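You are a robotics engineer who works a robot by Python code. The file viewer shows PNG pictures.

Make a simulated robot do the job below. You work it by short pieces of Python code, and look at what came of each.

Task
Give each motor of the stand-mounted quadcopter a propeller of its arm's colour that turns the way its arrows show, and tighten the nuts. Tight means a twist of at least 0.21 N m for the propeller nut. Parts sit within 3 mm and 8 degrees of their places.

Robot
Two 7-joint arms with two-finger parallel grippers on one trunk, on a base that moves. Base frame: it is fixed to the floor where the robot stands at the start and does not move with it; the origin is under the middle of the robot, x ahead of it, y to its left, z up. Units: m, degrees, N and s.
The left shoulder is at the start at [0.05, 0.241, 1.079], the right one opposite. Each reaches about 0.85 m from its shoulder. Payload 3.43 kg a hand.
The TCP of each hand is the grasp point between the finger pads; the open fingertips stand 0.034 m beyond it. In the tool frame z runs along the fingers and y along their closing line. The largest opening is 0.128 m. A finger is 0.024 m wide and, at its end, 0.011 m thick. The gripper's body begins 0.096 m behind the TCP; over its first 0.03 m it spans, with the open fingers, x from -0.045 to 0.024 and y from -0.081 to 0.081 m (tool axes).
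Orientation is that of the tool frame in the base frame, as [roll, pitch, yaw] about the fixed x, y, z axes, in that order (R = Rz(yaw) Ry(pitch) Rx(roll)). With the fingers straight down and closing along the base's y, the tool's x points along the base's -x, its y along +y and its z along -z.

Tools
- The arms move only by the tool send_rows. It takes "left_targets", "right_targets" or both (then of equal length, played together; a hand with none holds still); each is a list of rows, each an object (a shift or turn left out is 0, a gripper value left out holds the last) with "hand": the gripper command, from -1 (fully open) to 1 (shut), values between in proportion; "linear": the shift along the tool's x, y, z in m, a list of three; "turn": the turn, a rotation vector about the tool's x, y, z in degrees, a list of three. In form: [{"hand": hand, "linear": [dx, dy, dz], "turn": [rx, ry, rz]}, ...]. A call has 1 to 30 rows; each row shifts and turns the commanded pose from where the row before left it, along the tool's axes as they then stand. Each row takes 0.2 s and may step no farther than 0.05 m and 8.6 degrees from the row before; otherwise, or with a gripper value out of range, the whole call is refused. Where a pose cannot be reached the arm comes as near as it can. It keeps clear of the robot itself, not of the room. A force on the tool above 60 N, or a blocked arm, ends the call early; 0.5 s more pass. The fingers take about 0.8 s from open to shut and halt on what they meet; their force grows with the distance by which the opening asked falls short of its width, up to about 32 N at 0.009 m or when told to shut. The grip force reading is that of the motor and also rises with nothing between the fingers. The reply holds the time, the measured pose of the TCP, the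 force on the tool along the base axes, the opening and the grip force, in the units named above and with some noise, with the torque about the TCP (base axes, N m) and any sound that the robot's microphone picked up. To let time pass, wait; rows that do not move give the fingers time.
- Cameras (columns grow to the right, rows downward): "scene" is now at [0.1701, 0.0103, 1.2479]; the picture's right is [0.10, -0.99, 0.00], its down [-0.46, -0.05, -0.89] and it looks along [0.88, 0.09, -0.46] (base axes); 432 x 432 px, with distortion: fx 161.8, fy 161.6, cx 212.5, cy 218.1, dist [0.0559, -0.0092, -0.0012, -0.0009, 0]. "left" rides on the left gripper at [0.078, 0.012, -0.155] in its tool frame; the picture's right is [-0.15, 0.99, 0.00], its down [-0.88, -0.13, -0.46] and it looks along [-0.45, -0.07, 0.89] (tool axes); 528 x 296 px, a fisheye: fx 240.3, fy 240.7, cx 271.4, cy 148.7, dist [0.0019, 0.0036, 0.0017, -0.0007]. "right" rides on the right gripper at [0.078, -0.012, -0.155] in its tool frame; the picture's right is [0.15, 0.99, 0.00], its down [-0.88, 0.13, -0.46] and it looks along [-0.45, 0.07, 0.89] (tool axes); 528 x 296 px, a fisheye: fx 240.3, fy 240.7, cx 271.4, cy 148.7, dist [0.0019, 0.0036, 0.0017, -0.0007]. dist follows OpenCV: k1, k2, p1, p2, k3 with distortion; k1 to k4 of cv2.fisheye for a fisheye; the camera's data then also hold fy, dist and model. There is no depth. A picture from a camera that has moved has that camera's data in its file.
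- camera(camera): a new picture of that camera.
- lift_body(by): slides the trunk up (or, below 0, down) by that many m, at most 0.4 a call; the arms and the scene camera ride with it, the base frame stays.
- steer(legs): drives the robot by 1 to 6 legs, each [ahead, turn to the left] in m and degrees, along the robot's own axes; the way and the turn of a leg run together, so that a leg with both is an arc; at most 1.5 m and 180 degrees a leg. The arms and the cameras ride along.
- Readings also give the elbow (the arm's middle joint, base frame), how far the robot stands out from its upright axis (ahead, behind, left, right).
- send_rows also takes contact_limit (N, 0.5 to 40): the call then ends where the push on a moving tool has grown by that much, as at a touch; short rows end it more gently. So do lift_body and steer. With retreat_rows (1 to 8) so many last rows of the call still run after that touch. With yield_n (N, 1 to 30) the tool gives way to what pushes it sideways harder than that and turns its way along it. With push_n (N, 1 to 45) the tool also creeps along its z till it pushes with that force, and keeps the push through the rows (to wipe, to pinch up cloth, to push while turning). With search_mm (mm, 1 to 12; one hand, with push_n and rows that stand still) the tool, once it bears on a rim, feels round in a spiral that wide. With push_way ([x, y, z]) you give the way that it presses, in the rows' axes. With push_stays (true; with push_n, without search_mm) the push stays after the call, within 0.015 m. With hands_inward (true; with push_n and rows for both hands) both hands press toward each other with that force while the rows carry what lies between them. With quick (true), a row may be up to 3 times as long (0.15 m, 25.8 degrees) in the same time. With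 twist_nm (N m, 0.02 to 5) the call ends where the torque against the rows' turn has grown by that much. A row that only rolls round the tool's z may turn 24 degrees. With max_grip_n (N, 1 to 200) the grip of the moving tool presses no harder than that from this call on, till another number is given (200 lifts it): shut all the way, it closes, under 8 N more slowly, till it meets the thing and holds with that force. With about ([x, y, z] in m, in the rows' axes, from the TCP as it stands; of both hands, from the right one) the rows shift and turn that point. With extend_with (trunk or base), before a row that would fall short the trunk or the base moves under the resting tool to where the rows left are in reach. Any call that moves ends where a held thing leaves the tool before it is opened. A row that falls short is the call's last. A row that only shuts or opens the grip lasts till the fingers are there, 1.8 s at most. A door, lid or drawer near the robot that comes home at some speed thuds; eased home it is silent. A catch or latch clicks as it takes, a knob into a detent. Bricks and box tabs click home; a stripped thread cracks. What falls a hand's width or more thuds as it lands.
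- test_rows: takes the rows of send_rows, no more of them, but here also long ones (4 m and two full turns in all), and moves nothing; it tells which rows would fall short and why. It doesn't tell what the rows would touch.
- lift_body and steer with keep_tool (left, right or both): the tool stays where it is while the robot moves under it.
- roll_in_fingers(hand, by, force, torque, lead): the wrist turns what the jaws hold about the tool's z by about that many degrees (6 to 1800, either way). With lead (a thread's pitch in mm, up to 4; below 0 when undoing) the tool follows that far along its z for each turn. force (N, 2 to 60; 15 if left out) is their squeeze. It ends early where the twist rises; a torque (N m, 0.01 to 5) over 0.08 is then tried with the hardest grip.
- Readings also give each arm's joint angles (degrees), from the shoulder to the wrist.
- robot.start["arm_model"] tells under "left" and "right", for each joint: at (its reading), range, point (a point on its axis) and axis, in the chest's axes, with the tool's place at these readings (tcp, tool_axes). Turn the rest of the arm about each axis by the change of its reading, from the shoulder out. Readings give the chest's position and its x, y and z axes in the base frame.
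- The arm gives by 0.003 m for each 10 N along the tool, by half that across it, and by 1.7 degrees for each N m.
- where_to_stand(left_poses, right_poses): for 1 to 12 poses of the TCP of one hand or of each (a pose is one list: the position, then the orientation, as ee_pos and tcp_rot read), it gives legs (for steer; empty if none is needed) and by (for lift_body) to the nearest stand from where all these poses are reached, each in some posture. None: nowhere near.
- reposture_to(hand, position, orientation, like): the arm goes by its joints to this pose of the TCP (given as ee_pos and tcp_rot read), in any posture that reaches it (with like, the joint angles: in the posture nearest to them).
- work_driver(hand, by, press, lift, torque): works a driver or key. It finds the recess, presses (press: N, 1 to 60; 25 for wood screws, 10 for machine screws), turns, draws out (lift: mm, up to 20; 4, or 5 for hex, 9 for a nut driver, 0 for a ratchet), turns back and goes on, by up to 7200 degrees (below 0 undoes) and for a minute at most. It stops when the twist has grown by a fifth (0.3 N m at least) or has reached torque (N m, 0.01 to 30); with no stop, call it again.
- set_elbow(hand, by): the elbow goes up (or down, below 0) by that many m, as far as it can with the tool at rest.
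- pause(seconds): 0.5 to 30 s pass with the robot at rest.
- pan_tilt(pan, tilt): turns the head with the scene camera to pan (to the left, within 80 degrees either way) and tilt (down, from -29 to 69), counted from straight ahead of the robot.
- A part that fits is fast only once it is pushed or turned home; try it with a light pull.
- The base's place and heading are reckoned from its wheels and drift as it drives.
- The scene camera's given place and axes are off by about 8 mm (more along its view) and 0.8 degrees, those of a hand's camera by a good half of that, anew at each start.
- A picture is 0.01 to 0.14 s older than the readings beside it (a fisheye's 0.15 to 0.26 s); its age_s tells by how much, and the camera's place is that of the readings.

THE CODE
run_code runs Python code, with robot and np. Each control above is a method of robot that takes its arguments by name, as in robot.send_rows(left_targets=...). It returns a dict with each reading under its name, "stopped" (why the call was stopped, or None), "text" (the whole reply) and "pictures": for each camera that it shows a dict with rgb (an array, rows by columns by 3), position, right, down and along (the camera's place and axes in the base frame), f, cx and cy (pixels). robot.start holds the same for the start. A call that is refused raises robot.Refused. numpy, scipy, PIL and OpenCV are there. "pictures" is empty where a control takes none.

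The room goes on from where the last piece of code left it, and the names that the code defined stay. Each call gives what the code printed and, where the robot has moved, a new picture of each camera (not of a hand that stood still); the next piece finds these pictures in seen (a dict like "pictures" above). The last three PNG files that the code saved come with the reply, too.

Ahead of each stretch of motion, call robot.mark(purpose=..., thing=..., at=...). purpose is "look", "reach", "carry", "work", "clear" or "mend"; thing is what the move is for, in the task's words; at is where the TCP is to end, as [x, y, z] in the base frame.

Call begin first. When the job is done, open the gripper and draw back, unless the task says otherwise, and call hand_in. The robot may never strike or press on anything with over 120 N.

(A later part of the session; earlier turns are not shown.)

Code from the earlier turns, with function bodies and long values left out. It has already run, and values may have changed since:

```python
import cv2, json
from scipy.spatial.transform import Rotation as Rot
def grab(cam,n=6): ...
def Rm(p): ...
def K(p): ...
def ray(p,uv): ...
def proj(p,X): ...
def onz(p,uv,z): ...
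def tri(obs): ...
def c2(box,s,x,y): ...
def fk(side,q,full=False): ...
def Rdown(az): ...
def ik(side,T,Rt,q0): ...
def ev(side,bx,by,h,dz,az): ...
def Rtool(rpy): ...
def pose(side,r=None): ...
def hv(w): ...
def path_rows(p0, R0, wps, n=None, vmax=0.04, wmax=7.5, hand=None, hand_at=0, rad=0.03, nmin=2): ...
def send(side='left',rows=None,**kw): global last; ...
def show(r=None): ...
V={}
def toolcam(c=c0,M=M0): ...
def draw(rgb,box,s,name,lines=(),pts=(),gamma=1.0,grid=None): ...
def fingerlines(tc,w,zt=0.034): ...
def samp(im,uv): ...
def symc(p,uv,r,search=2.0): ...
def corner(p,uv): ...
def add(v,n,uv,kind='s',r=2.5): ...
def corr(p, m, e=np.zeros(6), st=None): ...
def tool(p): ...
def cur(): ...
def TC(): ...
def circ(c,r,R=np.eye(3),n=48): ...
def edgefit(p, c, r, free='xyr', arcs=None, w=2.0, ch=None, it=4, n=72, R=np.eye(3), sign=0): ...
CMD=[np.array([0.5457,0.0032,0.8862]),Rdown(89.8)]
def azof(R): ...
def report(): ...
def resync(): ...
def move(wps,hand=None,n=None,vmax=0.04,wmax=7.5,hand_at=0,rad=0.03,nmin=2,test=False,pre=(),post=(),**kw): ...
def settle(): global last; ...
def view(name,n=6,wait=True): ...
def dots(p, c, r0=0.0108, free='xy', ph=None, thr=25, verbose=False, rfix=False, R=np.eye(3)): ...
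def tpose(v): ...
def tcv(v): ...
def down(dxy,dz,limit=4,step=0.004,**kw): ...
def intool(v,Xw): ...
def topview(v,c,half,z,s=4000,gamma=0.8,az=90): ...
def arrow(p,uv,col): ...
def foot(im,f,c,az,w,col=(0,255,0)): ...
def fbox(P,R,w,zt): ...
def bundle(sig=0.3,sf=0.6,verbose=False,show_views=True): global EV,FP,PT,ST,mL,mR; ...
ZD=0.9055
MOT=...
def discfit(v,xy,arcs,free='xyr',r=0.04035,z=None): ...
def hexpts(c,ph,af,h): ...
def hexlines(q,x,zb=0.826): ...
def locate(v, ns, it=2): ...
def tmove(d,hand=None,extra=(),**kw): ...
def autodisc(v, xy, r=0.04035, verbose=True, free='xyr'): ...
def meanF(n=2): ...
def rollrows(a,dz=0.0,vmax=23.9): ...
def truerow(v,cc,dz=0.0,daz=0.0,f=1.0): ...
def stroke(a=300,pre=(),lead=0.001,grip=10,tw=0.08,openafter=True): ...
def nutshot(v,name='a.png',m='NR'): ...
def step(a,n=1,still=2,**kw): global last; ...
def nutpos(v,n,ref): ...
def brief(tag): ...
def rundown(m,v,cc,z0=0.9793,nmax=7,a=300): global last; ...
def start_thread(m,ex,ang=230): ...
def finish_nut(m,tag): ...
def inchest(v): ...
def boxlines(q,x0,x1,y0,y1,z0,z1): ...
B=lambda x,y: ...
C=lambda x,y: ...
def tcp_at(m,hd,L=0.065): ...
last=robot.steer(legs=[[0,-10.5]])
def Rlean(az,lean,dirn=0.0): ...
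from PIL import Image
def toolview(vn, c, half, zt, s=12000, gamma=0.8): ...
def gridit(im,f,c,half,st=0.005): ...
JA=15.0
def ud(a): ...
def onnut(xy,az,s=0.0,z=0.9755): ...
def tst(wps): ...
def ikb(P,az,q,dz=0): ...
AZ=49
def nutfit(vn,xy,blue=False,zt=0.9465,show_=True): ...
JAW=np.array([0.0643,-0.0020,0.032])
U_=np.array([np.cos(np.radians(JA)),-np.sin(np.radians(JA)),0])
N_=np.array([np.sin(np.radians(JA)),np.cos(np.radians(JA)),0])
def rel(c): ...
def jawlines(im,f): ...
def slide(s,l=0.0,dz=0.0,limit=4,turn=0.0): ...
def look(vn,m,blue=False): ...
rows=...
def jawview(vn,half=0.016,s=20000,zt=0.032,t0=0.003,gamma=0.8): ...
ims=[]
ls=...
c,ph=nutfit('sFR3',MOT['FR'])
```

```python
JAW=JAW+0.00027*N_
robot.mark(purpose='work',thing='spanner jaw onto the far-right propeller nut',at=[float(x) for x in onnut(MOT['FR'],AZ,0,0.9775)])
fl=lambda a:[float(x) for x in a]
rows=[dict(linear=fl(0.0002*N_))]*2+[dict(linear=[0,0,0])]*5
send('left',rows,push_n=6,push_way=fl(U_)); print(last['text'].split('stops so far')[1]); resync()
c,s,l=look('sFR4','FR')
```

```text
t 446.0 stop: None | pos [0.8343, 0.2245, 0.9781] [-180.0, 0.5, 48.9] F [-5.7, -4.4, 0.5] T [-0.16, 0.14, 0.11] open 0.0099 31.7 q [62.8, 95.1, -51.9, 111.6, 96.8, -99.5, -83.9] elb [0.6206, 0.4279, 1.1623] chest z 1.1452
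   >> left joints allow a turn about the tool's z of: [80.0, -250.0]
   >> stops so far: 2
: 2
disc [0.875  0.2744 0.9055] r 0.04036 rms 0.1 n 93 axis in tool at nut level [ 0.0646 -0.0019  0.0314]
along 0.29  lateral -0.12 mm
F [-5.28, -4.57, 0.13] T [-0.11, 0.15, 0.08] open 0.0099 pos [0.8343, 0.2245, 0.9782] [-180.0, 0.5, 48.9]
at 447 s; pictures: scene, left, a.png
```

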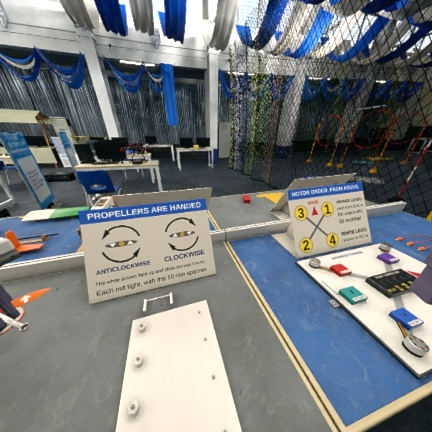

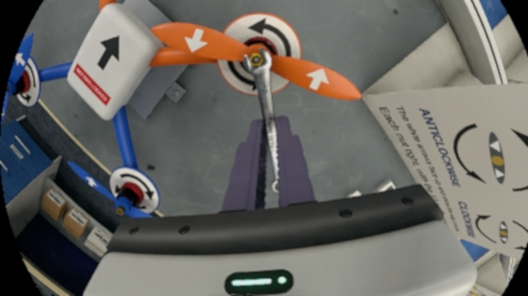

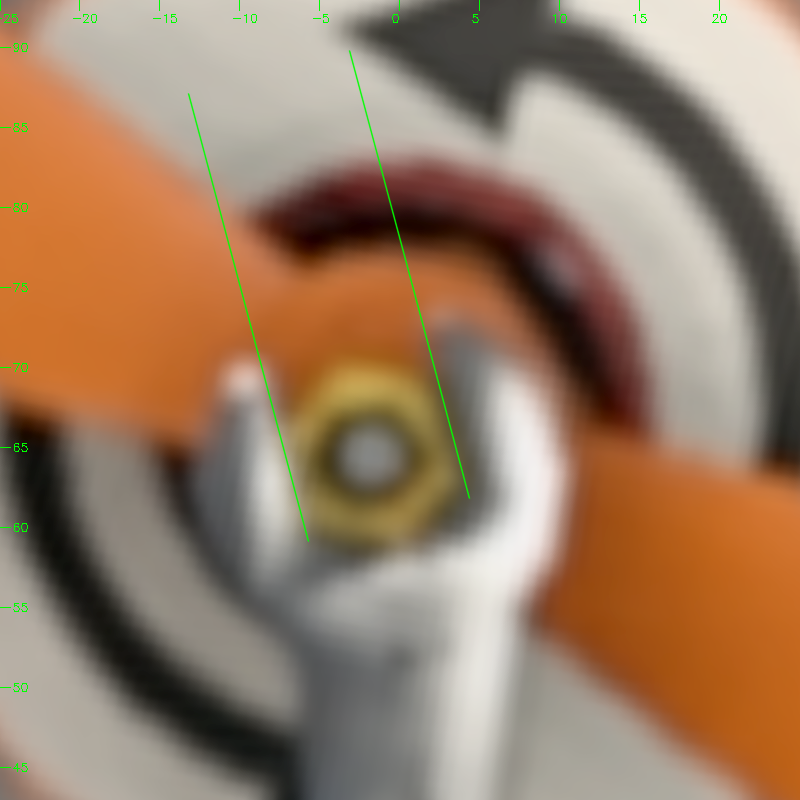

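```python
r_=robot.camera(camera='left'); print([k for k in r_.keys()])
def twist(n=1):
    Fs=[last['left_wrist_force']];Ts=[last['left_wrist_torque']]
    for i in range(n):
        r=robot.camera(camera='left')
        if 'left_wrist_torque' in r: Fs.append(r['left_wrist_force']);Ts.append(r['left_wrist_torque'])
    F=np.mean(Fs,0); T=np.mean(Ts,0)
    if len(Fs)<3 and 'left_mean force' in last: F=np.array(last['left_mean force'])
    R=Rot.from_euler('xyz',last['left_tcp_rot'],degrees=True).as_matrix(); r=-R@JAW
    Tn=T+np.cross(r,F); Ft=R.T@F
    print('az %.1f  twist %.3f (n=%d)  tiltT %s  F along %.1f lat %.1f z %.1f  Tz %.3f open %.4f'%(last['left_tcp_rot'][2],Tn[2],len(Fs),Tn[:2].round(2),Ft@U_,Ft@N_,F[2],T[2],last['left_opening']),last['stopped'],[l for l in last['text'].split('\n') if not l.startswith(('clock','left','right','trunk','robot x','stands','chest','head','stops so'))])
    return Tn[2]
def turnnut(a,n,d=(0,0,0),tw=0.3):
    global last
    rows=[dict(turn=[0,0,a/n],linear=fl(np.array(d)/n))]*n+[dict(turn=[0,0,0])]*2
    last=robot.send_rows(left_targets=rows,about=fl(JAW),twist_nm=tw); resync(); return twist(12)
twist(12)
```

```text
['stopped', 'text', 'taken', 'pictures']
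az 48.9  twist 0.006 (n=1)  tiltT [ 0.03 -0.02]  F along -6.4 lat -2.7 z 0.1  Tz 0.080 open 0.0099 None []
at 447 s; pictures: none, as the robot has not moved
```

```python
def twist(n=0):
    Fs=[last.get('left_mean force',last['left_wrist_force'])];Ts=[last['left_wrist_torque']]
    for i in range(n):
        settle();Fs.append(last['left_mean force']);Ts.append(last['left_wrist_torque'])
    F=np.mean(Fs,0); T=np.mean(Ts,0)
    R=Rot.from_euler('xyz',last['left_tcp_rot'],degrees=True).as_matrix(); r=-R@JAW
    Tn=T+np.cross(r,F); Ft=R.T@F
    print('az %.1f  twist %.3f (n=%d)  tiltT %s  F along %.1f lat %.1f z %.1f  Tz %.3f open %.4f'%(last['left_tcp_rot'][2],Tn[2],len(Fs),Tn[:2].round(2),Ft@U_,Ft@N_,F[2],T[2],last['left_opening']),last['stopped'],[l for l in last['text'].split('\n') if not l.startswith(('clock','left','right','trunk','robot x','stands','chest','head','stops so'))])
    return Tn[2]
def turnnut(a,n,d=(0,0,0),tw=0.3):
    global last
    rows=[dict(turn=[0,0,a/n],linear=fl(np.array(d)/n))]*n+[dict(turn=[0,0,0])]*3
    last=robot.send_rows(left_targets=rows,about=fl(JAW),twist_nm=tw); resync(); return twist()
robot.mark(purpose='work',thing='tighten the far-right propeller nut with the spanner',at=fl(onnut(MOT['FR'],AZ-20,0,0.978)))
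t=turnnut(6,3,-0.0006*U_-0.0003*N_)
```

```text
az 43.3  twist 0.150 (n=1)  tiltT [ 0.01 -0.03]  F along -6.6 lat -2.4 z 0.0  Tz 0.200 open 0.0099 None []
at 448 s; pictures: scene, left
```

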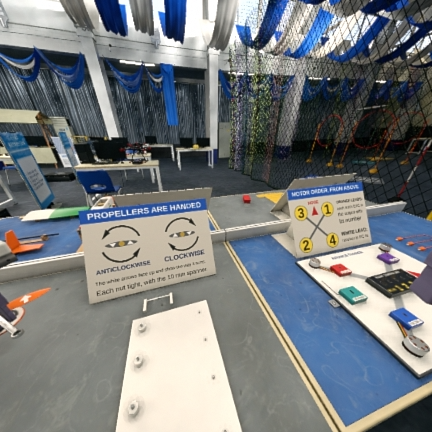

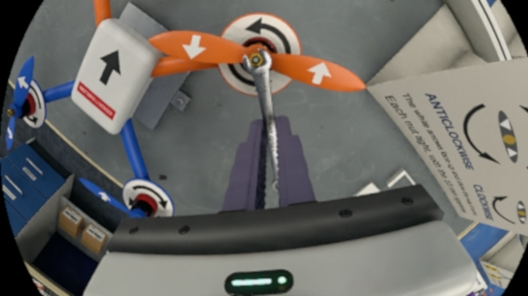

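```python
t=turnnut(6,3,-0.0005*U_+np.array([0,-0.0005,0]),tw=0.25)
```

```text
az 37.3  twist 0.163 (n=1)  tiltT [0.02 0.  ]  F along -4.9 lat -0.6 z -1.1  Tz 0.130 open 0.0099 None []
at 449 s; pictures: scene, left
```

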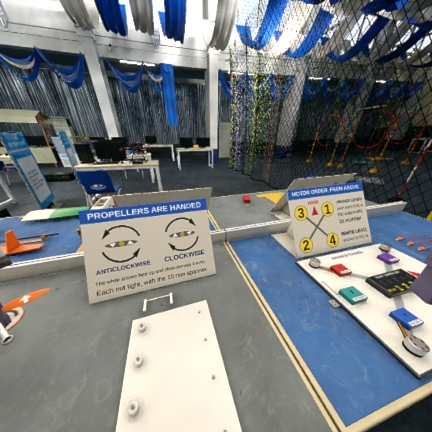

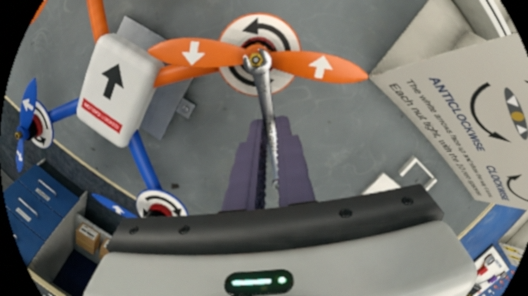

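```python
t=turnnut(15,5,-0.0002*U_+np.array([0,-0.0004,0]),tw=0.22)
v=view('sFR5',n=16,wait=False)
ims=[]
for vn in ('sFR4','sFR5'):
    cd,r=autodisc(vn,MOT['FR']); im,f=topview(vn,cd,0.05,0.942,s=7000); ims.append(im)
Image.fromarray(np.hstack(ims)).save('a.png')
```

```text
az 24.6  twist 0.382 (n=1)  tiltT [ 0.08 -0.08]  F along -1.9 lat 1.8 z -1.2  Tz 0.240 open 0.0100 stopped in row 6 (left hand): the torque grew by the amount asked; the commanded pose is now the measured one ['stopped in row 6 (left hand): the torque grew by the amount asked; the commanded pose is now the measured one']
disc [0.875  0.2744 0.9055] r 0.04036 rms 0.1 n 93 axis in tool at nut level [ 0.0646 -0.0019  0.0314]
disc [0.8752 0.2749 0.9055] r 0.04034 rms 0.11 n 95 axis in tool at nut level [ 0.0644 -0.0023  0.0307]
at 451 s; pictures: scene, left, a.png
```

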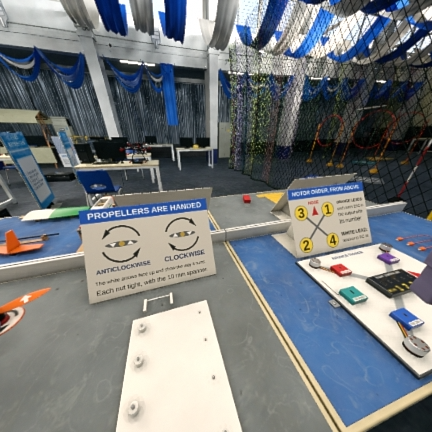

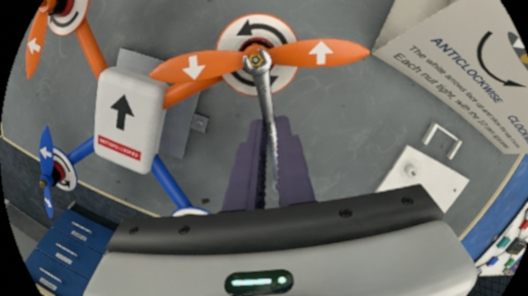

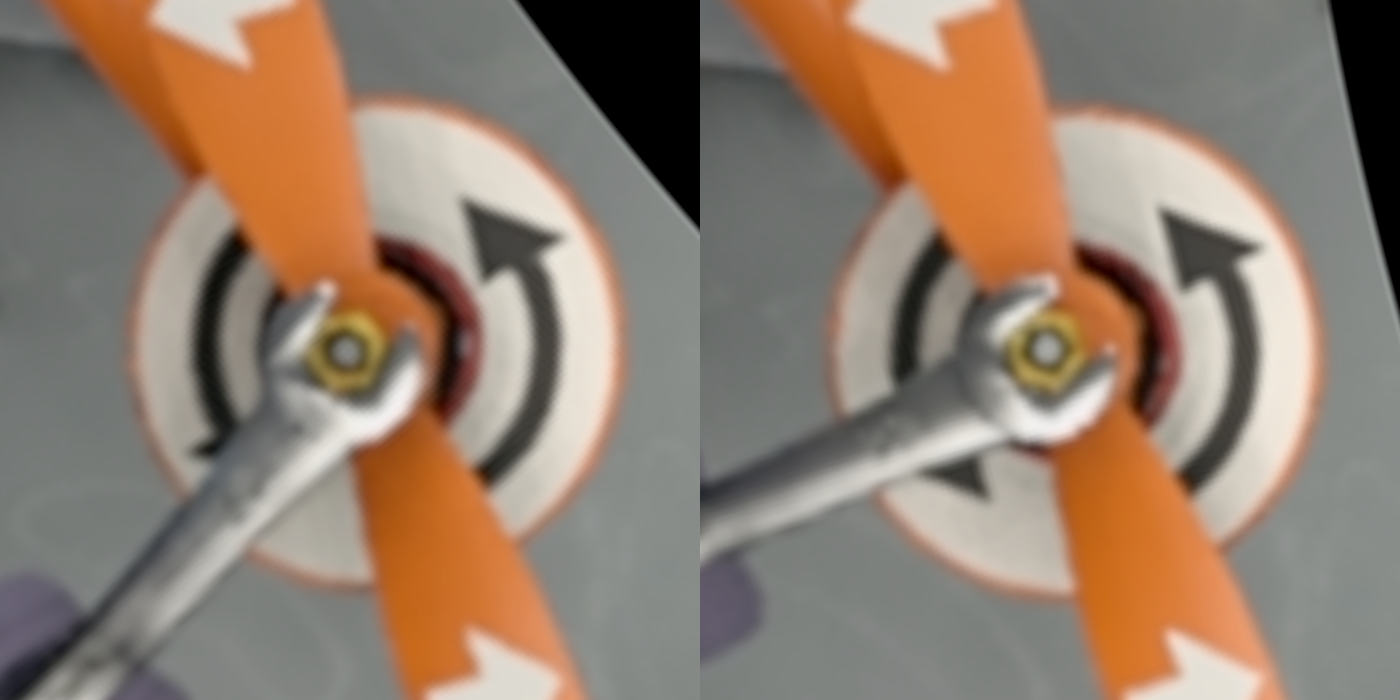

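```python
v=view('sFR5',n=40,wait=False)
ims=[]
for vn in ('sFR1','sFR4','sFR5'):
    cd,r=autodisc(vn,MOT['FR'],verbose=False); im,f=topview(vn,cd,0.014,0.945,s=18000); ims.append(im)
Image.fromarray(np.hstack(ims)).save('a.png')
ims=[]
for vn in ('sFR4','sFR5'):
    im,g=jawview(vn,t0=0); ims.append(((im/255.)**0.8*255).astype(np.uint8))
Image.fromarray(np.hstack(ims)).save('b.png')
```

```text
at 451 s; pictures: a.png, b.png
```

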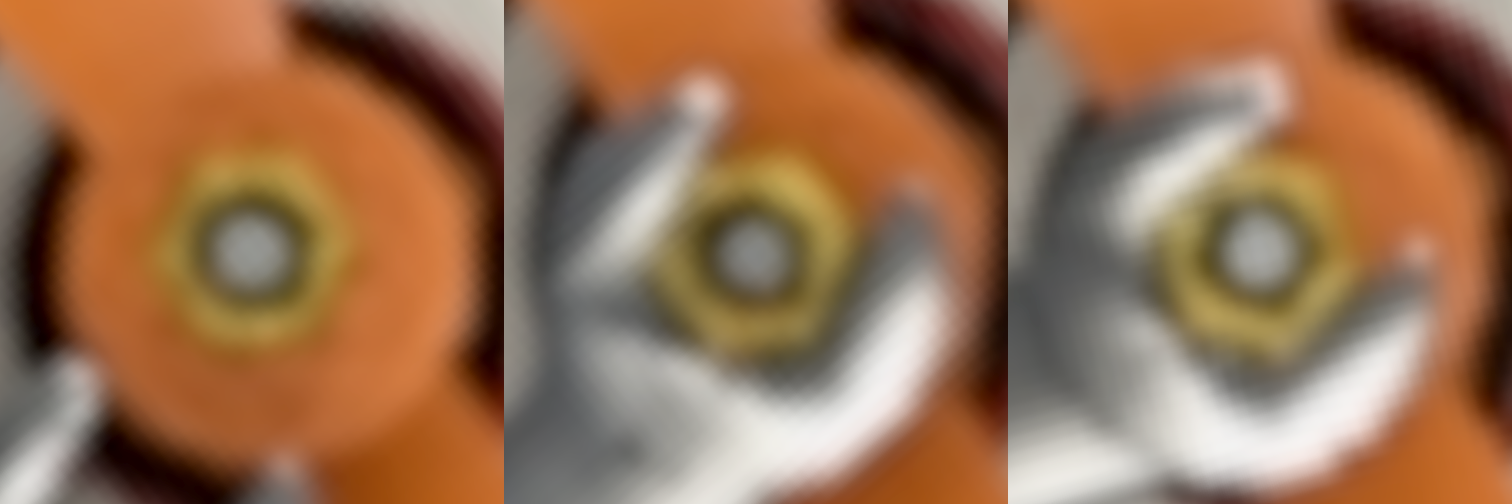

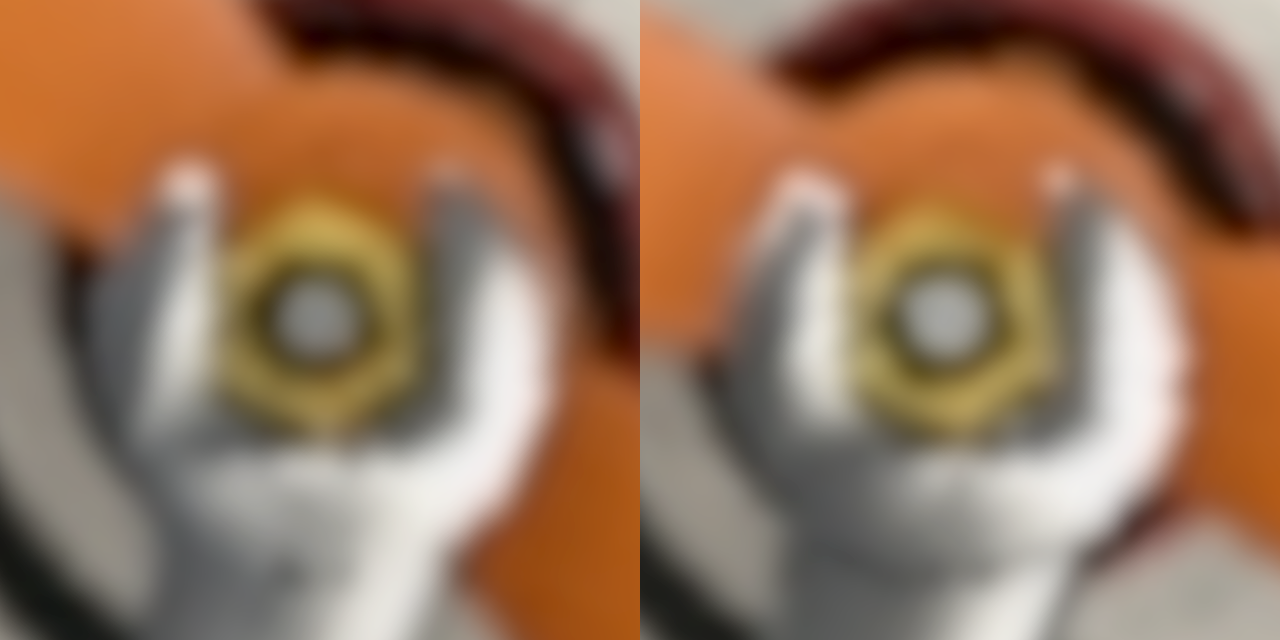

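```python
im,f=topview('sFR5',(0.78,0.43),0.26,0.937,s=1600); 
for m in MOT: cv2.drawMarker(im,tuple(int(x) for x in f(MOT[m])[0]),(0,255,0),cv2.MARKER_CROSS,10,1)
Image.fromarray(im).save('b.png')
ims=[]
for vn,m in (('FL_4','FL'),):
    im,f=topview(vn,MOT[m],0.11,0.937,s=3000); Image.fromarray(im).save('a.png')
print(list(V.keys()))
```

```text
['L2', 'a1', 'a2', 'a3', 'b1', 'b2', 'b3', 'b4', 'b5', 'c1', 'd1', 'd2', 'd3', 'd4', 'e1', 'e2', 'e3', 'e4', 'f1', 'f2', 'f3', 'f4', 'g1', 'g2', 'h1', 'h2', 'h3', 'h4', 'n1', 'n2', 'n3', 'o1', 'o2', 'o3', 'o4', 'o5', 'o6', 'o7', 'o8', 'p1', 'p2', 'q1', 'q2', 'q3', 'q4', 'FR_0', 'FR_1', 'FR_2', 'FR_3', 'FR_4', 'q5', 'q6', 'r1', 'r2', 's1', 's2', 's3', 'NL_0', 'NL_1', 'NL_2', 'NL_3', 'NL_4', 's3e', 's4', 't1', 't2', 'u1', 'u2', 'u3', 'u4', 'FL_0', 'FL_1', 'FL_2', 'FL_3', 'FL_4', 'u4e', 'u5', 'v1', 'v2', 'v3', 'v4', 'w0', 'sFR0', 'sFR1', 'sFR2', 'sFR3', 'sFR4', 'sFR5']
at 451 s; pictures: b.png, a.png
```

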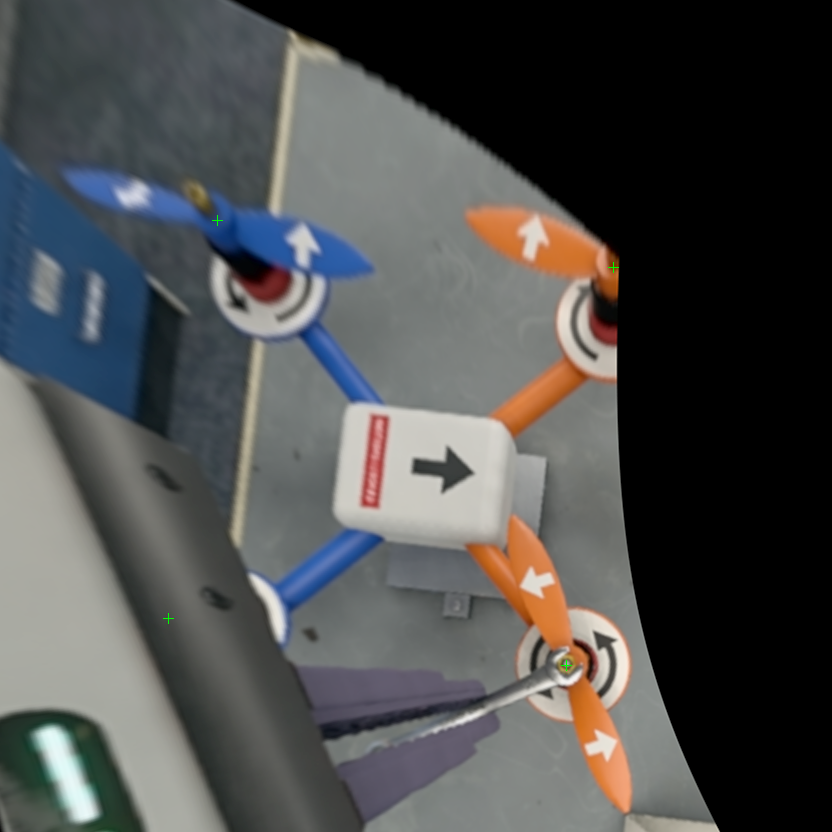

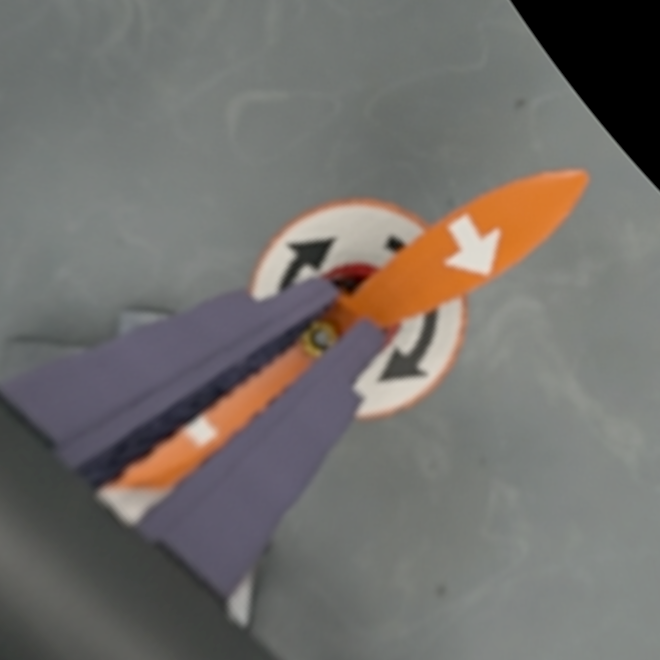

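```python
def camh(vn,m):
    cd,r=autodisc(vn,MOT[m],verbose=False); P,R=tpose(vn); r0=0.0405 if m[0]=='F' else 0.0402
    zc=(P+R@TC()['position'])[2]; return P[2]+(zc-ZD)*(r0/r-1)
print([round(camh(vn,'FR'),4) for vn in ('sFR1','sFR2','sFR3','sFR4','sFR5')])
def poses2rows(ps,p,R):
    rows=[]
    for P,R2 in ps:
        rows.append(dict(linear=fl(R.T@(P-p)),turn=fl(np.degrees(Rot.from_matrix(R.T@R2).as_rotvec())))); p,R=P,R2
    return rows
def release_rows(back=6.0):
    p,R=CMD; c=p+R@JAW; ps=[]
    for a in (back/2,back):
        R2=R@Rot.from_rotvec([0,0,-np.radians(a)]).as_matrix(); ps.append((c-R2@JAW,R2))
    P,R2=ps[-1]
    for s,dz in ((0.003,0),(0.008,0),(0.013,0.002)): ps.append((P-s*(R2@U_)+[0,0,dz],R2))
    return poses2rows(ps,p,R),ps[-1]
ZW=0.9775
AZ=99
P=onnut(MOT['FL']+[0.0004,0.001],AZ,0.016,ZW+0.004); print(P)
pre,(p1,R1)=release_rows(); keep=[CMD[0].copy(),CMD[1].copy()]
CMD[0],CMD[1]=p1,R1
wps=[(p1+[-0.003,0.004,0.026],azof(R1)+4),(np.r_[P[:2],1.006]+[0,-0.012,0],AZ-2),(P,AZ)]
robot.mark(purpose='carry',thing='10 mm spanner to the far-left propeller nut',at=fl(P))
try: move(wps,pre=pre,vmax=0.03,rad=0.02)
except RuntimeError: CMD[0],CMD[1]=keep; raise
def survey(vn,m):
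    v=view(vn,n=24); cd,r=autodisc(vn,MOT[m]); c,ph=nutfit(vn,cd,blue=(m[0]=='N')); print('true z',round(camh(vn,m),4))
    c2_=intool(vn,[cd[0],cd[1],0.9445]); rel(c); rel(c2_)
    im,g=jawview(vn,half=0.018,t0=0.008); im=((im/255.)**0.8*255).astype(np.uint8)
    for y in (-0.005,0.005):
        x=int(round((y+0.018)*20000)); im[::8,x]=(0,255,0); im[1::8,x]=(0,255,0)
    Image.fromarray(im).save('a.png'); return (c+c2_)/2,ph
c,ph=survey('sFL0','FL')
```

```text
[np.float64(0.9771), np.float64(0.9754), np.float64(0.9783), np.float64(0.9783), np.float64(0.9776)]
[0.9225 0.4457 0.9815]
t 454.8 stop: None | pos [0.9236, 0.4444, 0.9812] [-180.0, -0.3, 98.5] F [-0.1, 0.5, -1.3] T [0.0, 0.01, 0.01] open 0.0099 32.3 q [57.1, 92.5, -44.2, 63.2, 85.1, -102.3, -81.5] elb [0.6304, 0.4234, 1.1572] chest z 1.145
   >> left joints allow a turn about the tool's z of: [90.0, -250.0]
   >> stops so far: 2
   cam pose [0.9259 0.4442 0.9826] - CMD mm [ 3.4 -1.4  1.1] read-CMD [ 1.1 -1.3 -0.3] tilt [-0.08  0.26] az 98.5
disc [0.9029 0.5238 0.9055] r 0.04026 rms 0.09 n 57 axis in tool at nut level [ 0.0809 -0.0088  0.0366]
nut in tool [ 0.0809 -0.0086  0.0356] r 5.51 amp6 0.118 corner dir from tool x 8.1 world corner az 46.7 rms 0.064
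true z 0.9832
along 17.78  lateral -2.37 mm
along 17.80  lateral -2.54 mm
at 455 s; pictures: scene, left, a.png
```

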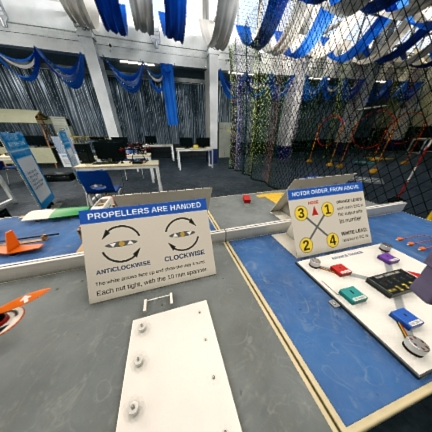

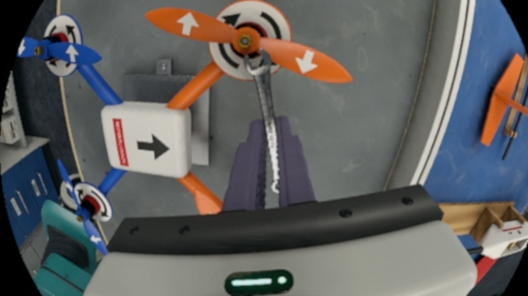

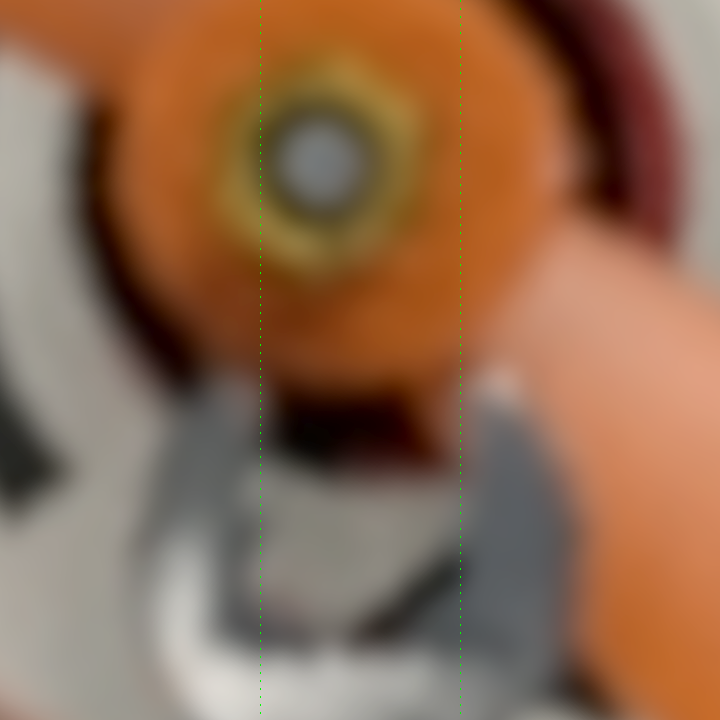

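```python
def lineup(c,ph,ztrue,s=0.012,l=-0.00015,zgoal=0.9782,n=4):
    a=((JA-ph+30)%60)-30
    Rz_=Rot.from_rotvec([0,0,np.radians(a)]).as_matrix()
    d=np.r_[c[:2],0]-Rz_@(np.r_[JAW[:2],0]+s*U_+l*N_); d[2]=ztrue-zgoal
    p,R=CMD; ps=[]
    for u in np.cumsum([.15,.35,.35,.15]):
        ps.append((p+R@(d*u),R@Rot.from_rotvec([0,0,np.radians(a*u)]).as_matrix()))
    print('turn',round(a,1),'shift',(d*1e3).round(1))
    send('left',poses2rows(ps,p,R),contact_limit=4); CMD[0],CMD[1]=ps[-1]; report()
    if last['stopped']: resync()
robot.mark(purpose='reach',thing='far-left propeller nut, with the spanner jaw',at=fl(onnut(MOT['FL'],91.6,0,0.978)))
lineup(c,ph,0.9830)
c,ph=survey('sFL1','FL'); print(last['left_mean force'])
```

```text
turn 6.9 shift [  4.9 -12.9   4.8]
t 456.4 stop: None | pos [0.9099, 0.4487, 0.9766] [-179.8, -0.2, 91.5] F [-0.3, 0.8, -1.3] T [-0.03, 0.03, -0.01] open 0.0099 32.3 q [55.2, 97.1, -48.1, 67.2, 90.7, -98.4, -87.5] elb [0.6154, 0.4282, 1.1694] chest z 1.145
   >> left joints allow a turn about the tool's z of: [80.0, -260.0]
   >> stops so far: 2
   cam pose [0.9104 0.4474 0.9771] - CMD mm [ 1.5 -1.1  0.4] read-CMD [ 0.9  0.2 -0.1] tilt [-0.18  0.2 ] az 91.6
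disc [0.9029 0.5239 0.9055] r 0.04024 rms 0.1 n 72 axis in tool at nut level [ 0.0758 -0.0046  0.0314]
nut in tool [ 0.0757 -0.0043  0.0304] r 5.57 amp6 0.148 corner dir from tool x 10.0 world corner az 41.7 rms 0.397
true z 0.9782
along 11.61  lateral 0.45 mm
along 11.80  lateral 0.25 mm
[-0.39, -0.11, -0.31]
at 457 s; pictures: scene, left, a.png
```

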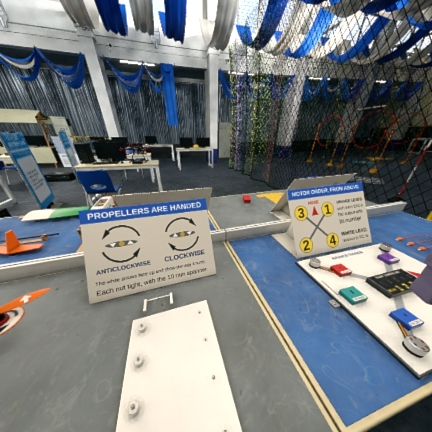

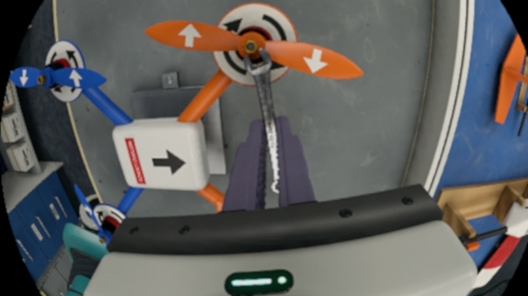

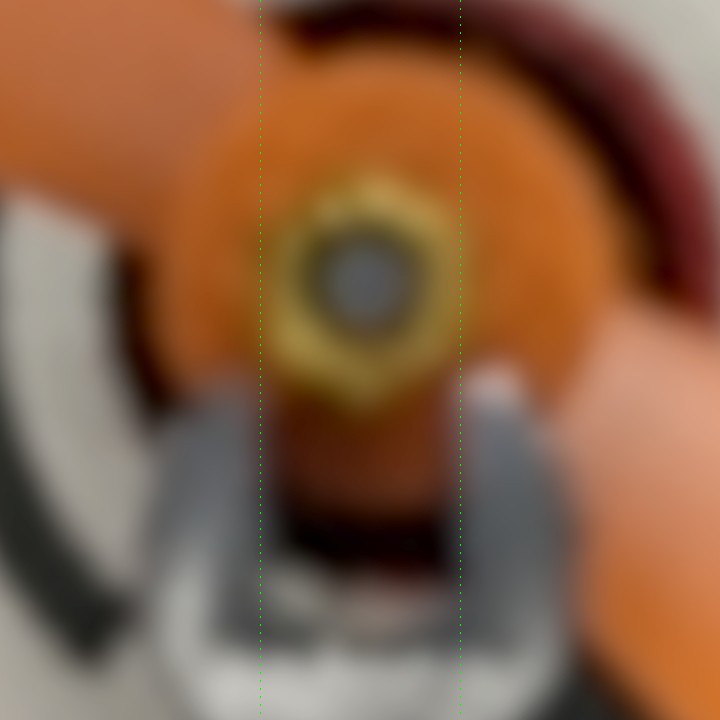

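```python
def pushon(l,a,nstill=5,f=5):
    rows=[dict(linear=fl(l/2*N_),turn=[0,0,a/2])]*2+[dict(linear=[0,0,0])]*nstill
    send('left',rows,push_n=f,push_way=fl(U_),about=fl(JAW)); resync()
robot.mark(purpose='work',thing='spanner jaw onto the far-left propeller nut',at=fl(onnut(MOT['FL'],90,0,0.978)))
pushon(0.00045,1.5)
c,s,l=look('sFL2','FL'); twist()
im,g=jawview('sFL2',t0=0); Image.fromarray(((im/255.)**0.8*255).astype(np.uint8)).save('a.png')
```

```text
t 458.5 stop: None | pos [0.9069, 0.4534, 0.9773] [-179.8, 0.4, 89.9] F [0.6, -6.0, -0.3] T [-0.14, -0.04, 0.07] open 0.0099 31.7 q [55.1, 97.9, -48.9, 66.5, 92.0, -97.9, -90.5] elb [0.6105, 0.4349, 1.1722] chest z 1.145
   >> left joints allow a turn about the tool's z of: [80.0, -260.0]
   >> stops so far: 2
disc [0.9034 0.5235 0.9055] r 0.04037 rms 0.1 n 73 axis in tool at nut level [ 0.0703 -0.0036  0.0318]
along 6.27  lateral -0.28 mm
F [-0.52, -5.76, 0.66] T [-0.14, -0.01, 0.06] open 0.0099 pos [0.9069, 0.4535, 0.9773] [-179.8, 0.4, 89.9]
az 89.9  twist 0.017 (n=1)  tiltT [ 0.   -0.03]  F along -5.4 lat -2.0 z 0.7  Tz 0.060 open 0.0099 None []
at 459 s; pictures: scene, left, a.png
```

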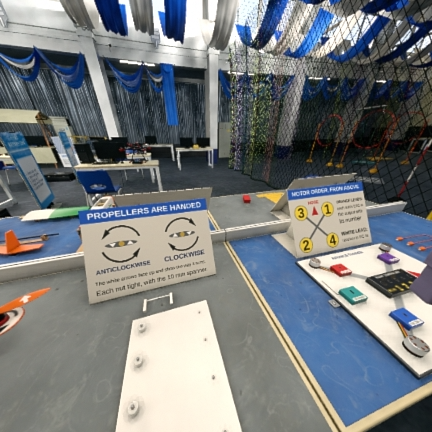

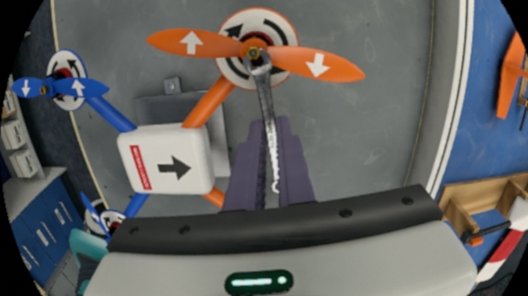

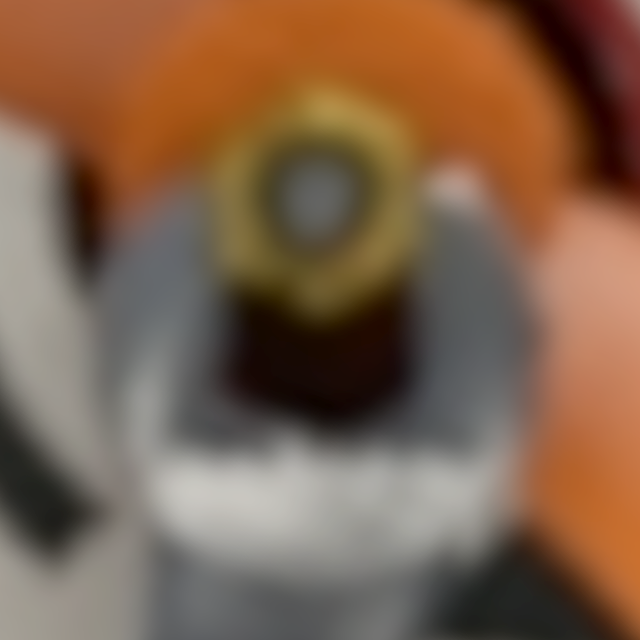

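```python
rows=[dict(linear=[0,0,-0.0006])]*2+[dict(linear=[0,0,0])]*4
send('left',rows,push_n=5,push_way=fl(U_)); resync()
c,s,l=look('sFL3','FL'); twist(); print('true z',camh('sFL3','FL'))
im,g=jawview('sFL3',t0=0); Image.fromarray(((im/255.)**0.8*255).astype(np.uint8)).save('a.png')
```

```text
t 460.4 stop: None | pos [0.9073, 0.4538, 0.9776] [-179.8, 0.6, 90.1] F [-1.8, -6.0, -1.4] T [-0.25, 0.02, 0.13] open 0.0099 32.0 q [55.2, 97.6, -48.5, 66.0, 91.8, -98.2, -90.5] elb [0.6131, 0.434, 1.1699] chest z 1.145
   >> left joints allow a turn about the tool's z of: [80.0, -260.0]
   >> stops so far: 2
disc [0.9031 0.5231 0.9055] r 0.04023 rms 0.11 n 74 axis in tool at nut level [ 0.0701 -0.0037  0.0311]
along 6.05  lateral -0.35 mm
F [-1.36, -5.14, -1.53] T [-0.26, 0.02, 0.16] open 0.0099 pos [0.9073, 0.4538, 0.9776] [-179.8, 0.6, 90.1]
az 90.1  twist 0.063 (n=1)  tiltT [ 0.01 -0.02]  F along -4.6 lat -2.6 z -1.5  Tz 0.160 open 0.0099 None []
true z 0.9789743257791567
at 461 s; pictures: scene, a.png
```

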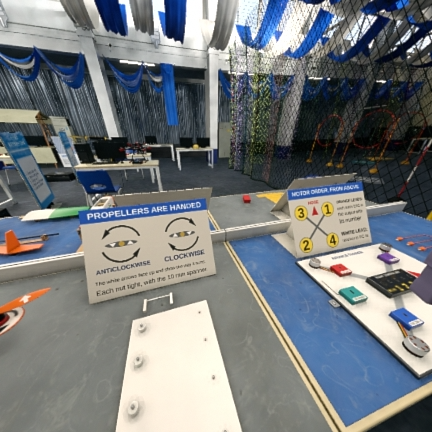

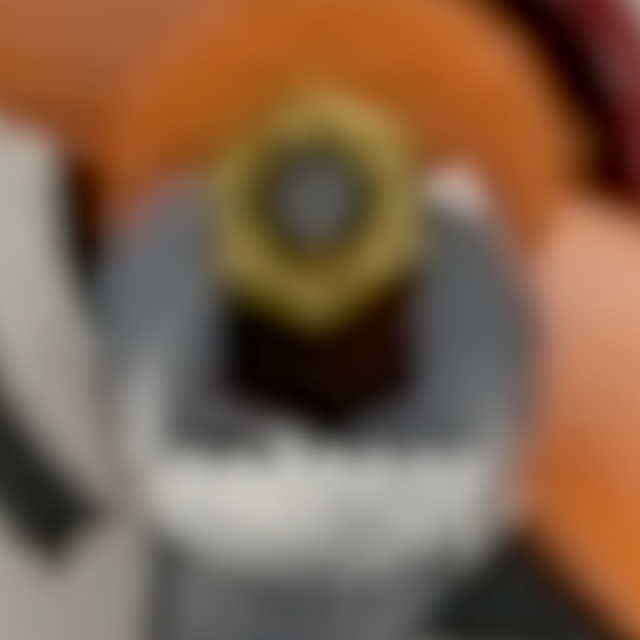

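```python
robot.mark(purpose='mend',thing='spanner jaw, stuck half way on the far-left propeller nut',at=fl(onnut(MOT['FL'],90,0,0.979)))
rows=[dict(linear=fl(-0.001*U_-0.00045*N_))]*2+[dict(linear=[0,0,0])]*2
send('left',rows); resync()
twist()
v=view('sFL4',n=20,wait=False); cd,r=autodisc('sFL4',MOT['FL']); rel(intool('sFL4',[cd[0],cd[1],0.9445])); print('true z',camh('sFL4','FL'))
im,g=jawview('sFL4',t0=0); Image.fromarray(((im/255.)**0.8*255).astype(np.uint8)).save('a.png')
```

```text
t 461.8 stop: None | pos [0.9069, 0.4536, 0.9776] [180.0, 0.3, 90.0] F [1.7, -1.0, -2.7] T [-0.15, -0.11, 0.01] open 0.0099 31.9 q [55.1, 98.1, -48.8, 66.9, 91.9, -97.8, -90.1] elb [0.6088, 0.4339, 1.1723] chest z 1.145
   >> left joints allow a turn about the tool's z of: [80.0, -260.0]
   >> stops so far: 2
az 90.0  twist 0.067 (n=1)  tiltT [ 0.03 -0.08]  F along -1.6 lat 0.5 z -2.1  Tz 0.010 open 0.0099 None []
disc [0.9033 0.5233 0.9055] r 0.04023 rms 0.13 n 72 axis in tool at nut level [ 0.0701 -0.0035  0.0315]
along 6.04  lateral -0.23 mm
true z 0.9788893153125284
at 462 s; pictures: scene, a.png
```

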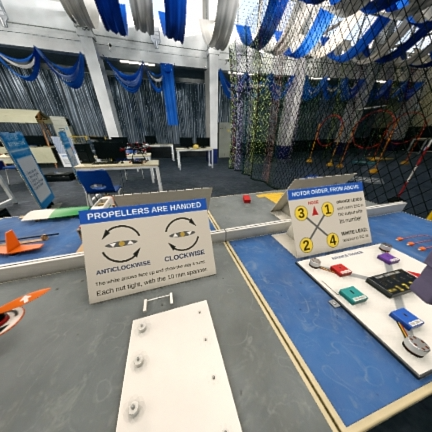

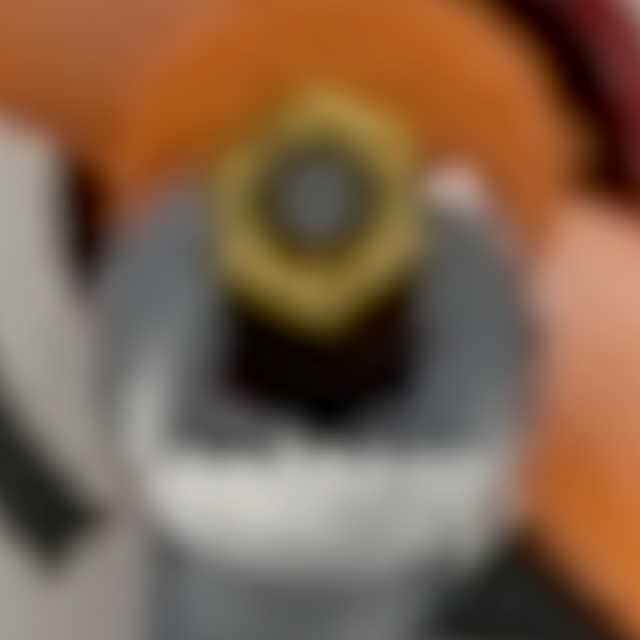

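```python
rows=[dict(turn=[0,0,-0.4])]*6+[dict(linear=[0,0,0])]*3
send('left',rows,push_n=6,push_way=fl(U_),about=fl(JAW+0.004*U_)); resync()
twist()
v=view('sFL5',n=20,wait=False); cd,r=autodisc('sFL5',MOT['FL']); rel(intool('sFL5',[cd[0],cd[1],0.9445])); print('true z',camh('sFL5','FL'))
im,g=jawview('sFL5',t0=0); Image.fromarray(((im/255.)**0.8*255).astype(np.uint8)).save('a.png')
```

```text
t 463.8 stop: None | pos [0.9086, 0.46, 0.9787] [180.0, 0.2, 92.4] F [0.2, -3.7, 0.2] T [-0.08, -0.03, -0.03] open 0.0099 32.1 q [55.0, 97.8, -48.4, 65.5, 91.4, -98.0, -88.9] elb [0.611, 0.4316, 1.1708] chest z 1.145
   >> left joints allow a turn about the tool's z of: [80.0, -260.0]
   >> stops so far: 2
az 92.4  twist 0.018 (n=1)  tiltT [-0.04 -0.  ]  F along -1.7 lat 0.4 z 0.1  Tz -0.030 open 0.0099 None []
disc [0.9039 0.5234 0.9055] r 0.04031 rms 0.13 n 75 axis in tool at nut level [ 0.0643 -0.0015  0.0334]
along -0.15  lateral 0.16 mm
true z 0.9801085355254853
at 464 s; pictures: scene, left, a.png
```

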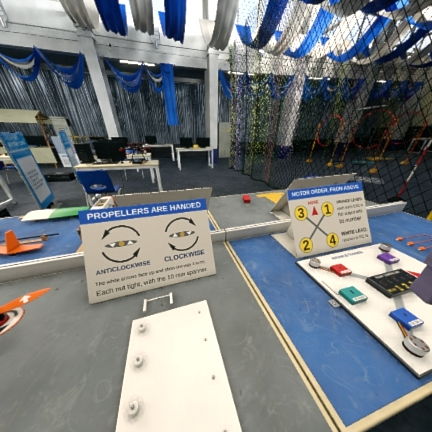

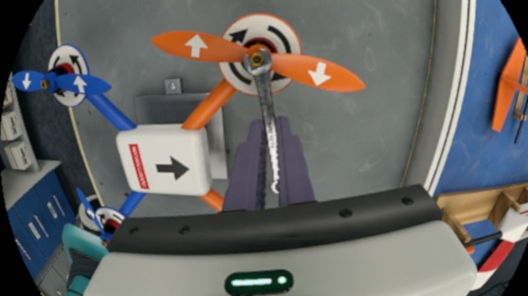

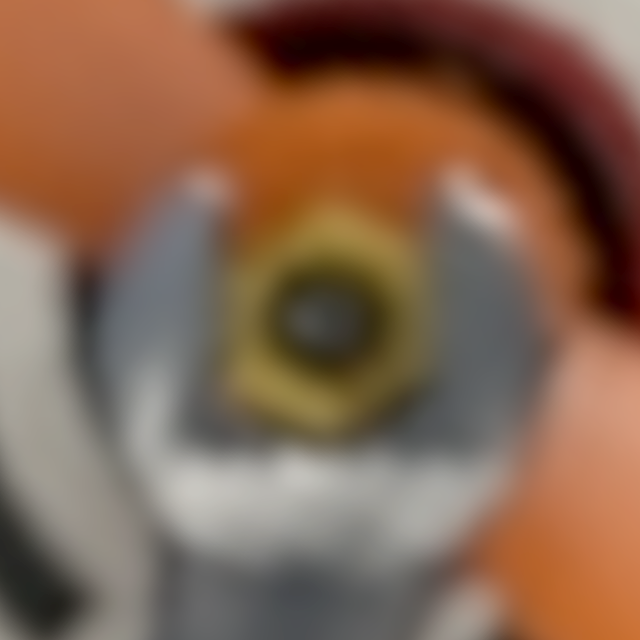

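```python
robot.mark(purpose='work',thing='tighten the far-left propeller nut with the spanner',at=fl(onnut(MOT['FL'],68,0,0.979)))
def pull(total,tw,dz=0.0,stepd=2.5):
    global last
    n=int(round(total/stepd)); rows=[]
    for i in range(n):
        d=np.array([0,-0.0006/n,0])+(np.array([0,0,dz]) if i==0 else 0)
        rows.append(dict(turn=[0,0,total/n],linear=fl(d)))
    rows+=[dict(turn=[0,0,0])]*3
    print(robot.test_rows(left_targets=rows)['text'][:80])
    last=robot.send_rows(left_targets=rows,about=fl(JAW),twist_nm=tw); resync(); return twist()
t=pull(32,0.32,dz=0.001)
v=view('sFL6',n=24,wait=False); cd,r=autodisc('sFL6',MOT['FL']); rel(intool('sFL6',[cd[0],cd[1],0.9445])); print('true z',camh('sFL6','FL'))
ims=[]
for vn in ('sFL5','sFL6'):
    cd,r=autodisc(vn,MOT['FL'],verbose=False); im,f=topview(vn,cd,0.018,0.945,s=16000); ims.append(im)
Image.fromarray(np.hstack(ims)).save('a.png')
```

```text
every row is in reach
az 69.5  twist 0.327 (n=1)  tiltT [ 0.   -0.01]  F along -1.7 lat 1.8 z 0.5  Tz 0.190 open 0.0099 stopped in row 11 (left hand): the torque grew by the amount asked; the commanded pose is now the measured one ['stopped in row 11 (left hand): the torque grew by the amount asked; the commanded pose is now the measured one']
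disc [0.9034 0.5223 0.9055] r 0.04043 rms 0.1 n 80 axis in tool at nut level [ 0.0641 -0.0023  0.0325]
along -0.13  lateral -0.58 mm
true z 0.9785562798916112
at 467 s; pictures: scene, left, a.png
```

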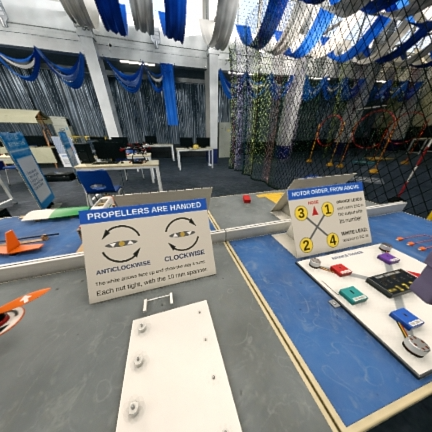

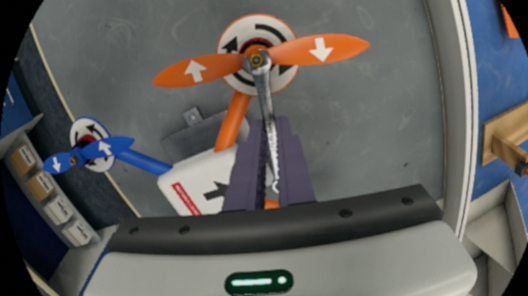

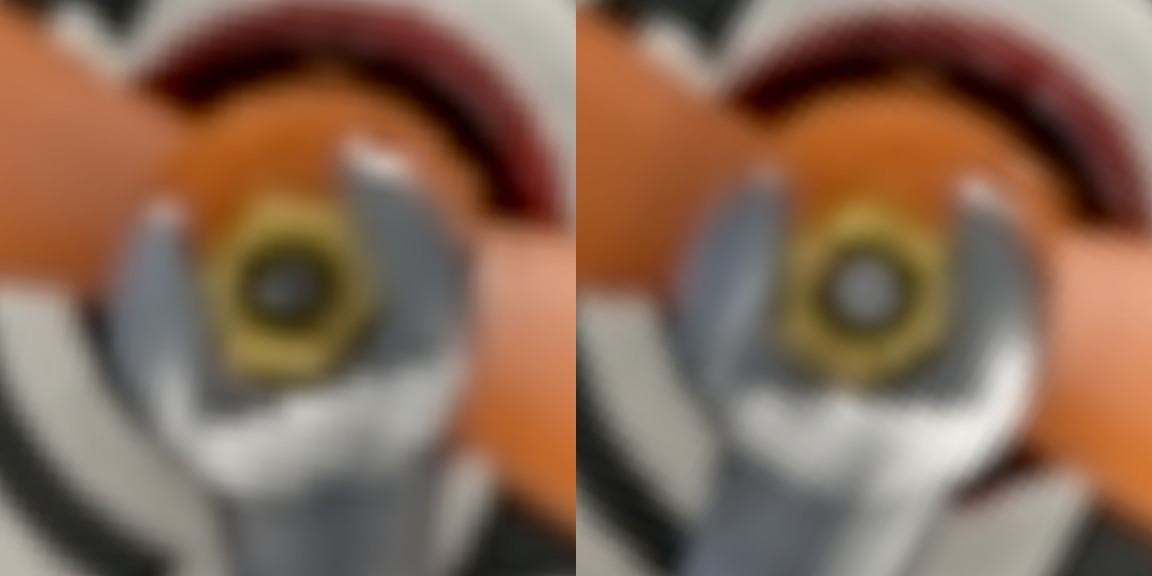

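```python
def unload(back=3.0):
    global last
    last=robot.send_rows(left_targets=[dict(turn=[0,0,-back/2],linear=[0,0.0002,0])]*2+[dict(turn=[0,0,0])]*2,about=fl(JAW)); resync(); return twist()
def offrows():
    p,R=CMD; ps=[(p-s*(R@U_)+[0,0,dz],R) for s,dz in ((0.003,0),(0.008,0),(0.013,0.002))]
    return poses2rows(ps,p,R),ps[-1]
AZ=96
P=onnut(MOT['NL']+[-0.0005,0.001],AZ,0.016,0.981); print(P)
robot.mark(purpose='carry',thing='10 mm spanner to the near-left propeller nut',at=fl(P))
t=unload(3.0)
if abs(t)<0.1:
    pre,(p1,R1)=offrows(); keep=[CMD[0].copy(),CMD[1].copy()]
    CMD[0],CMD[1]=p1,R1
    wps=[(p1+[-0.008,0,0.026],azof(R1)+2),(np.r_[P[:2],1.006]+[0.012,-0.004,0],AZ-1),(P,AZ)]
    try: move(wps,pre=pre,vmax=0.03,rad=0.02)
    except RuntimeError: CMD[0],CMD[1]=keep; raise
    c,ph=survey('sNL0','NL')
```

```text
[0.6699 0.4739 0.981 ]
az 72.2  twist 0.024 (n=1)  tiltT [ 0.04 -0.04]  F along 0.4 lat 0.2 z -0.6  Tz 0.020 open 0.0099 None []
t 470.9 stop: None | pos [0.6701, 0.473, 0.9805] [179.9, 0.1, 95.7] F [-0.4, 0.4, 0.0] T [-0.01, -0.01, 0.0] open 0.0099 32.2 q [69.7, 144.6, -76.6, 110.7, 105.9, -85.4, -87.7] elb [0.3712, 0.4371, 1.2349] chest z 1.145
   >> left joints allow a turn about the tool's z of: [80.0, -260.0]
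   >> stops so far: 2
   cam pose [0.6703 0.4728 0.9791] - CMD mm [ 0.4 -1.1 -1.9] read-CMD [ 0.2 -0.9 -0.5] tilt [0.15 0.03] az 95.7
disc [0.6552 0.5523 0.9055] r 0.04017 rms 0.05 n 66 axis in tool at nut level [ 0.0798 -0.0071  0.035 ]
nut in tool [ 0.0796 -0.0069  0.034 ] r 5.84 amp6 0.133 corner dir from tool x 12.4 world corner az 48.1 rms 0.096
true z 0.9807
along 16.10  lateral -1.06 mm
along 16.31  lateral -1.19 mm
at 471 s; pictures: scene, left, a.png
```

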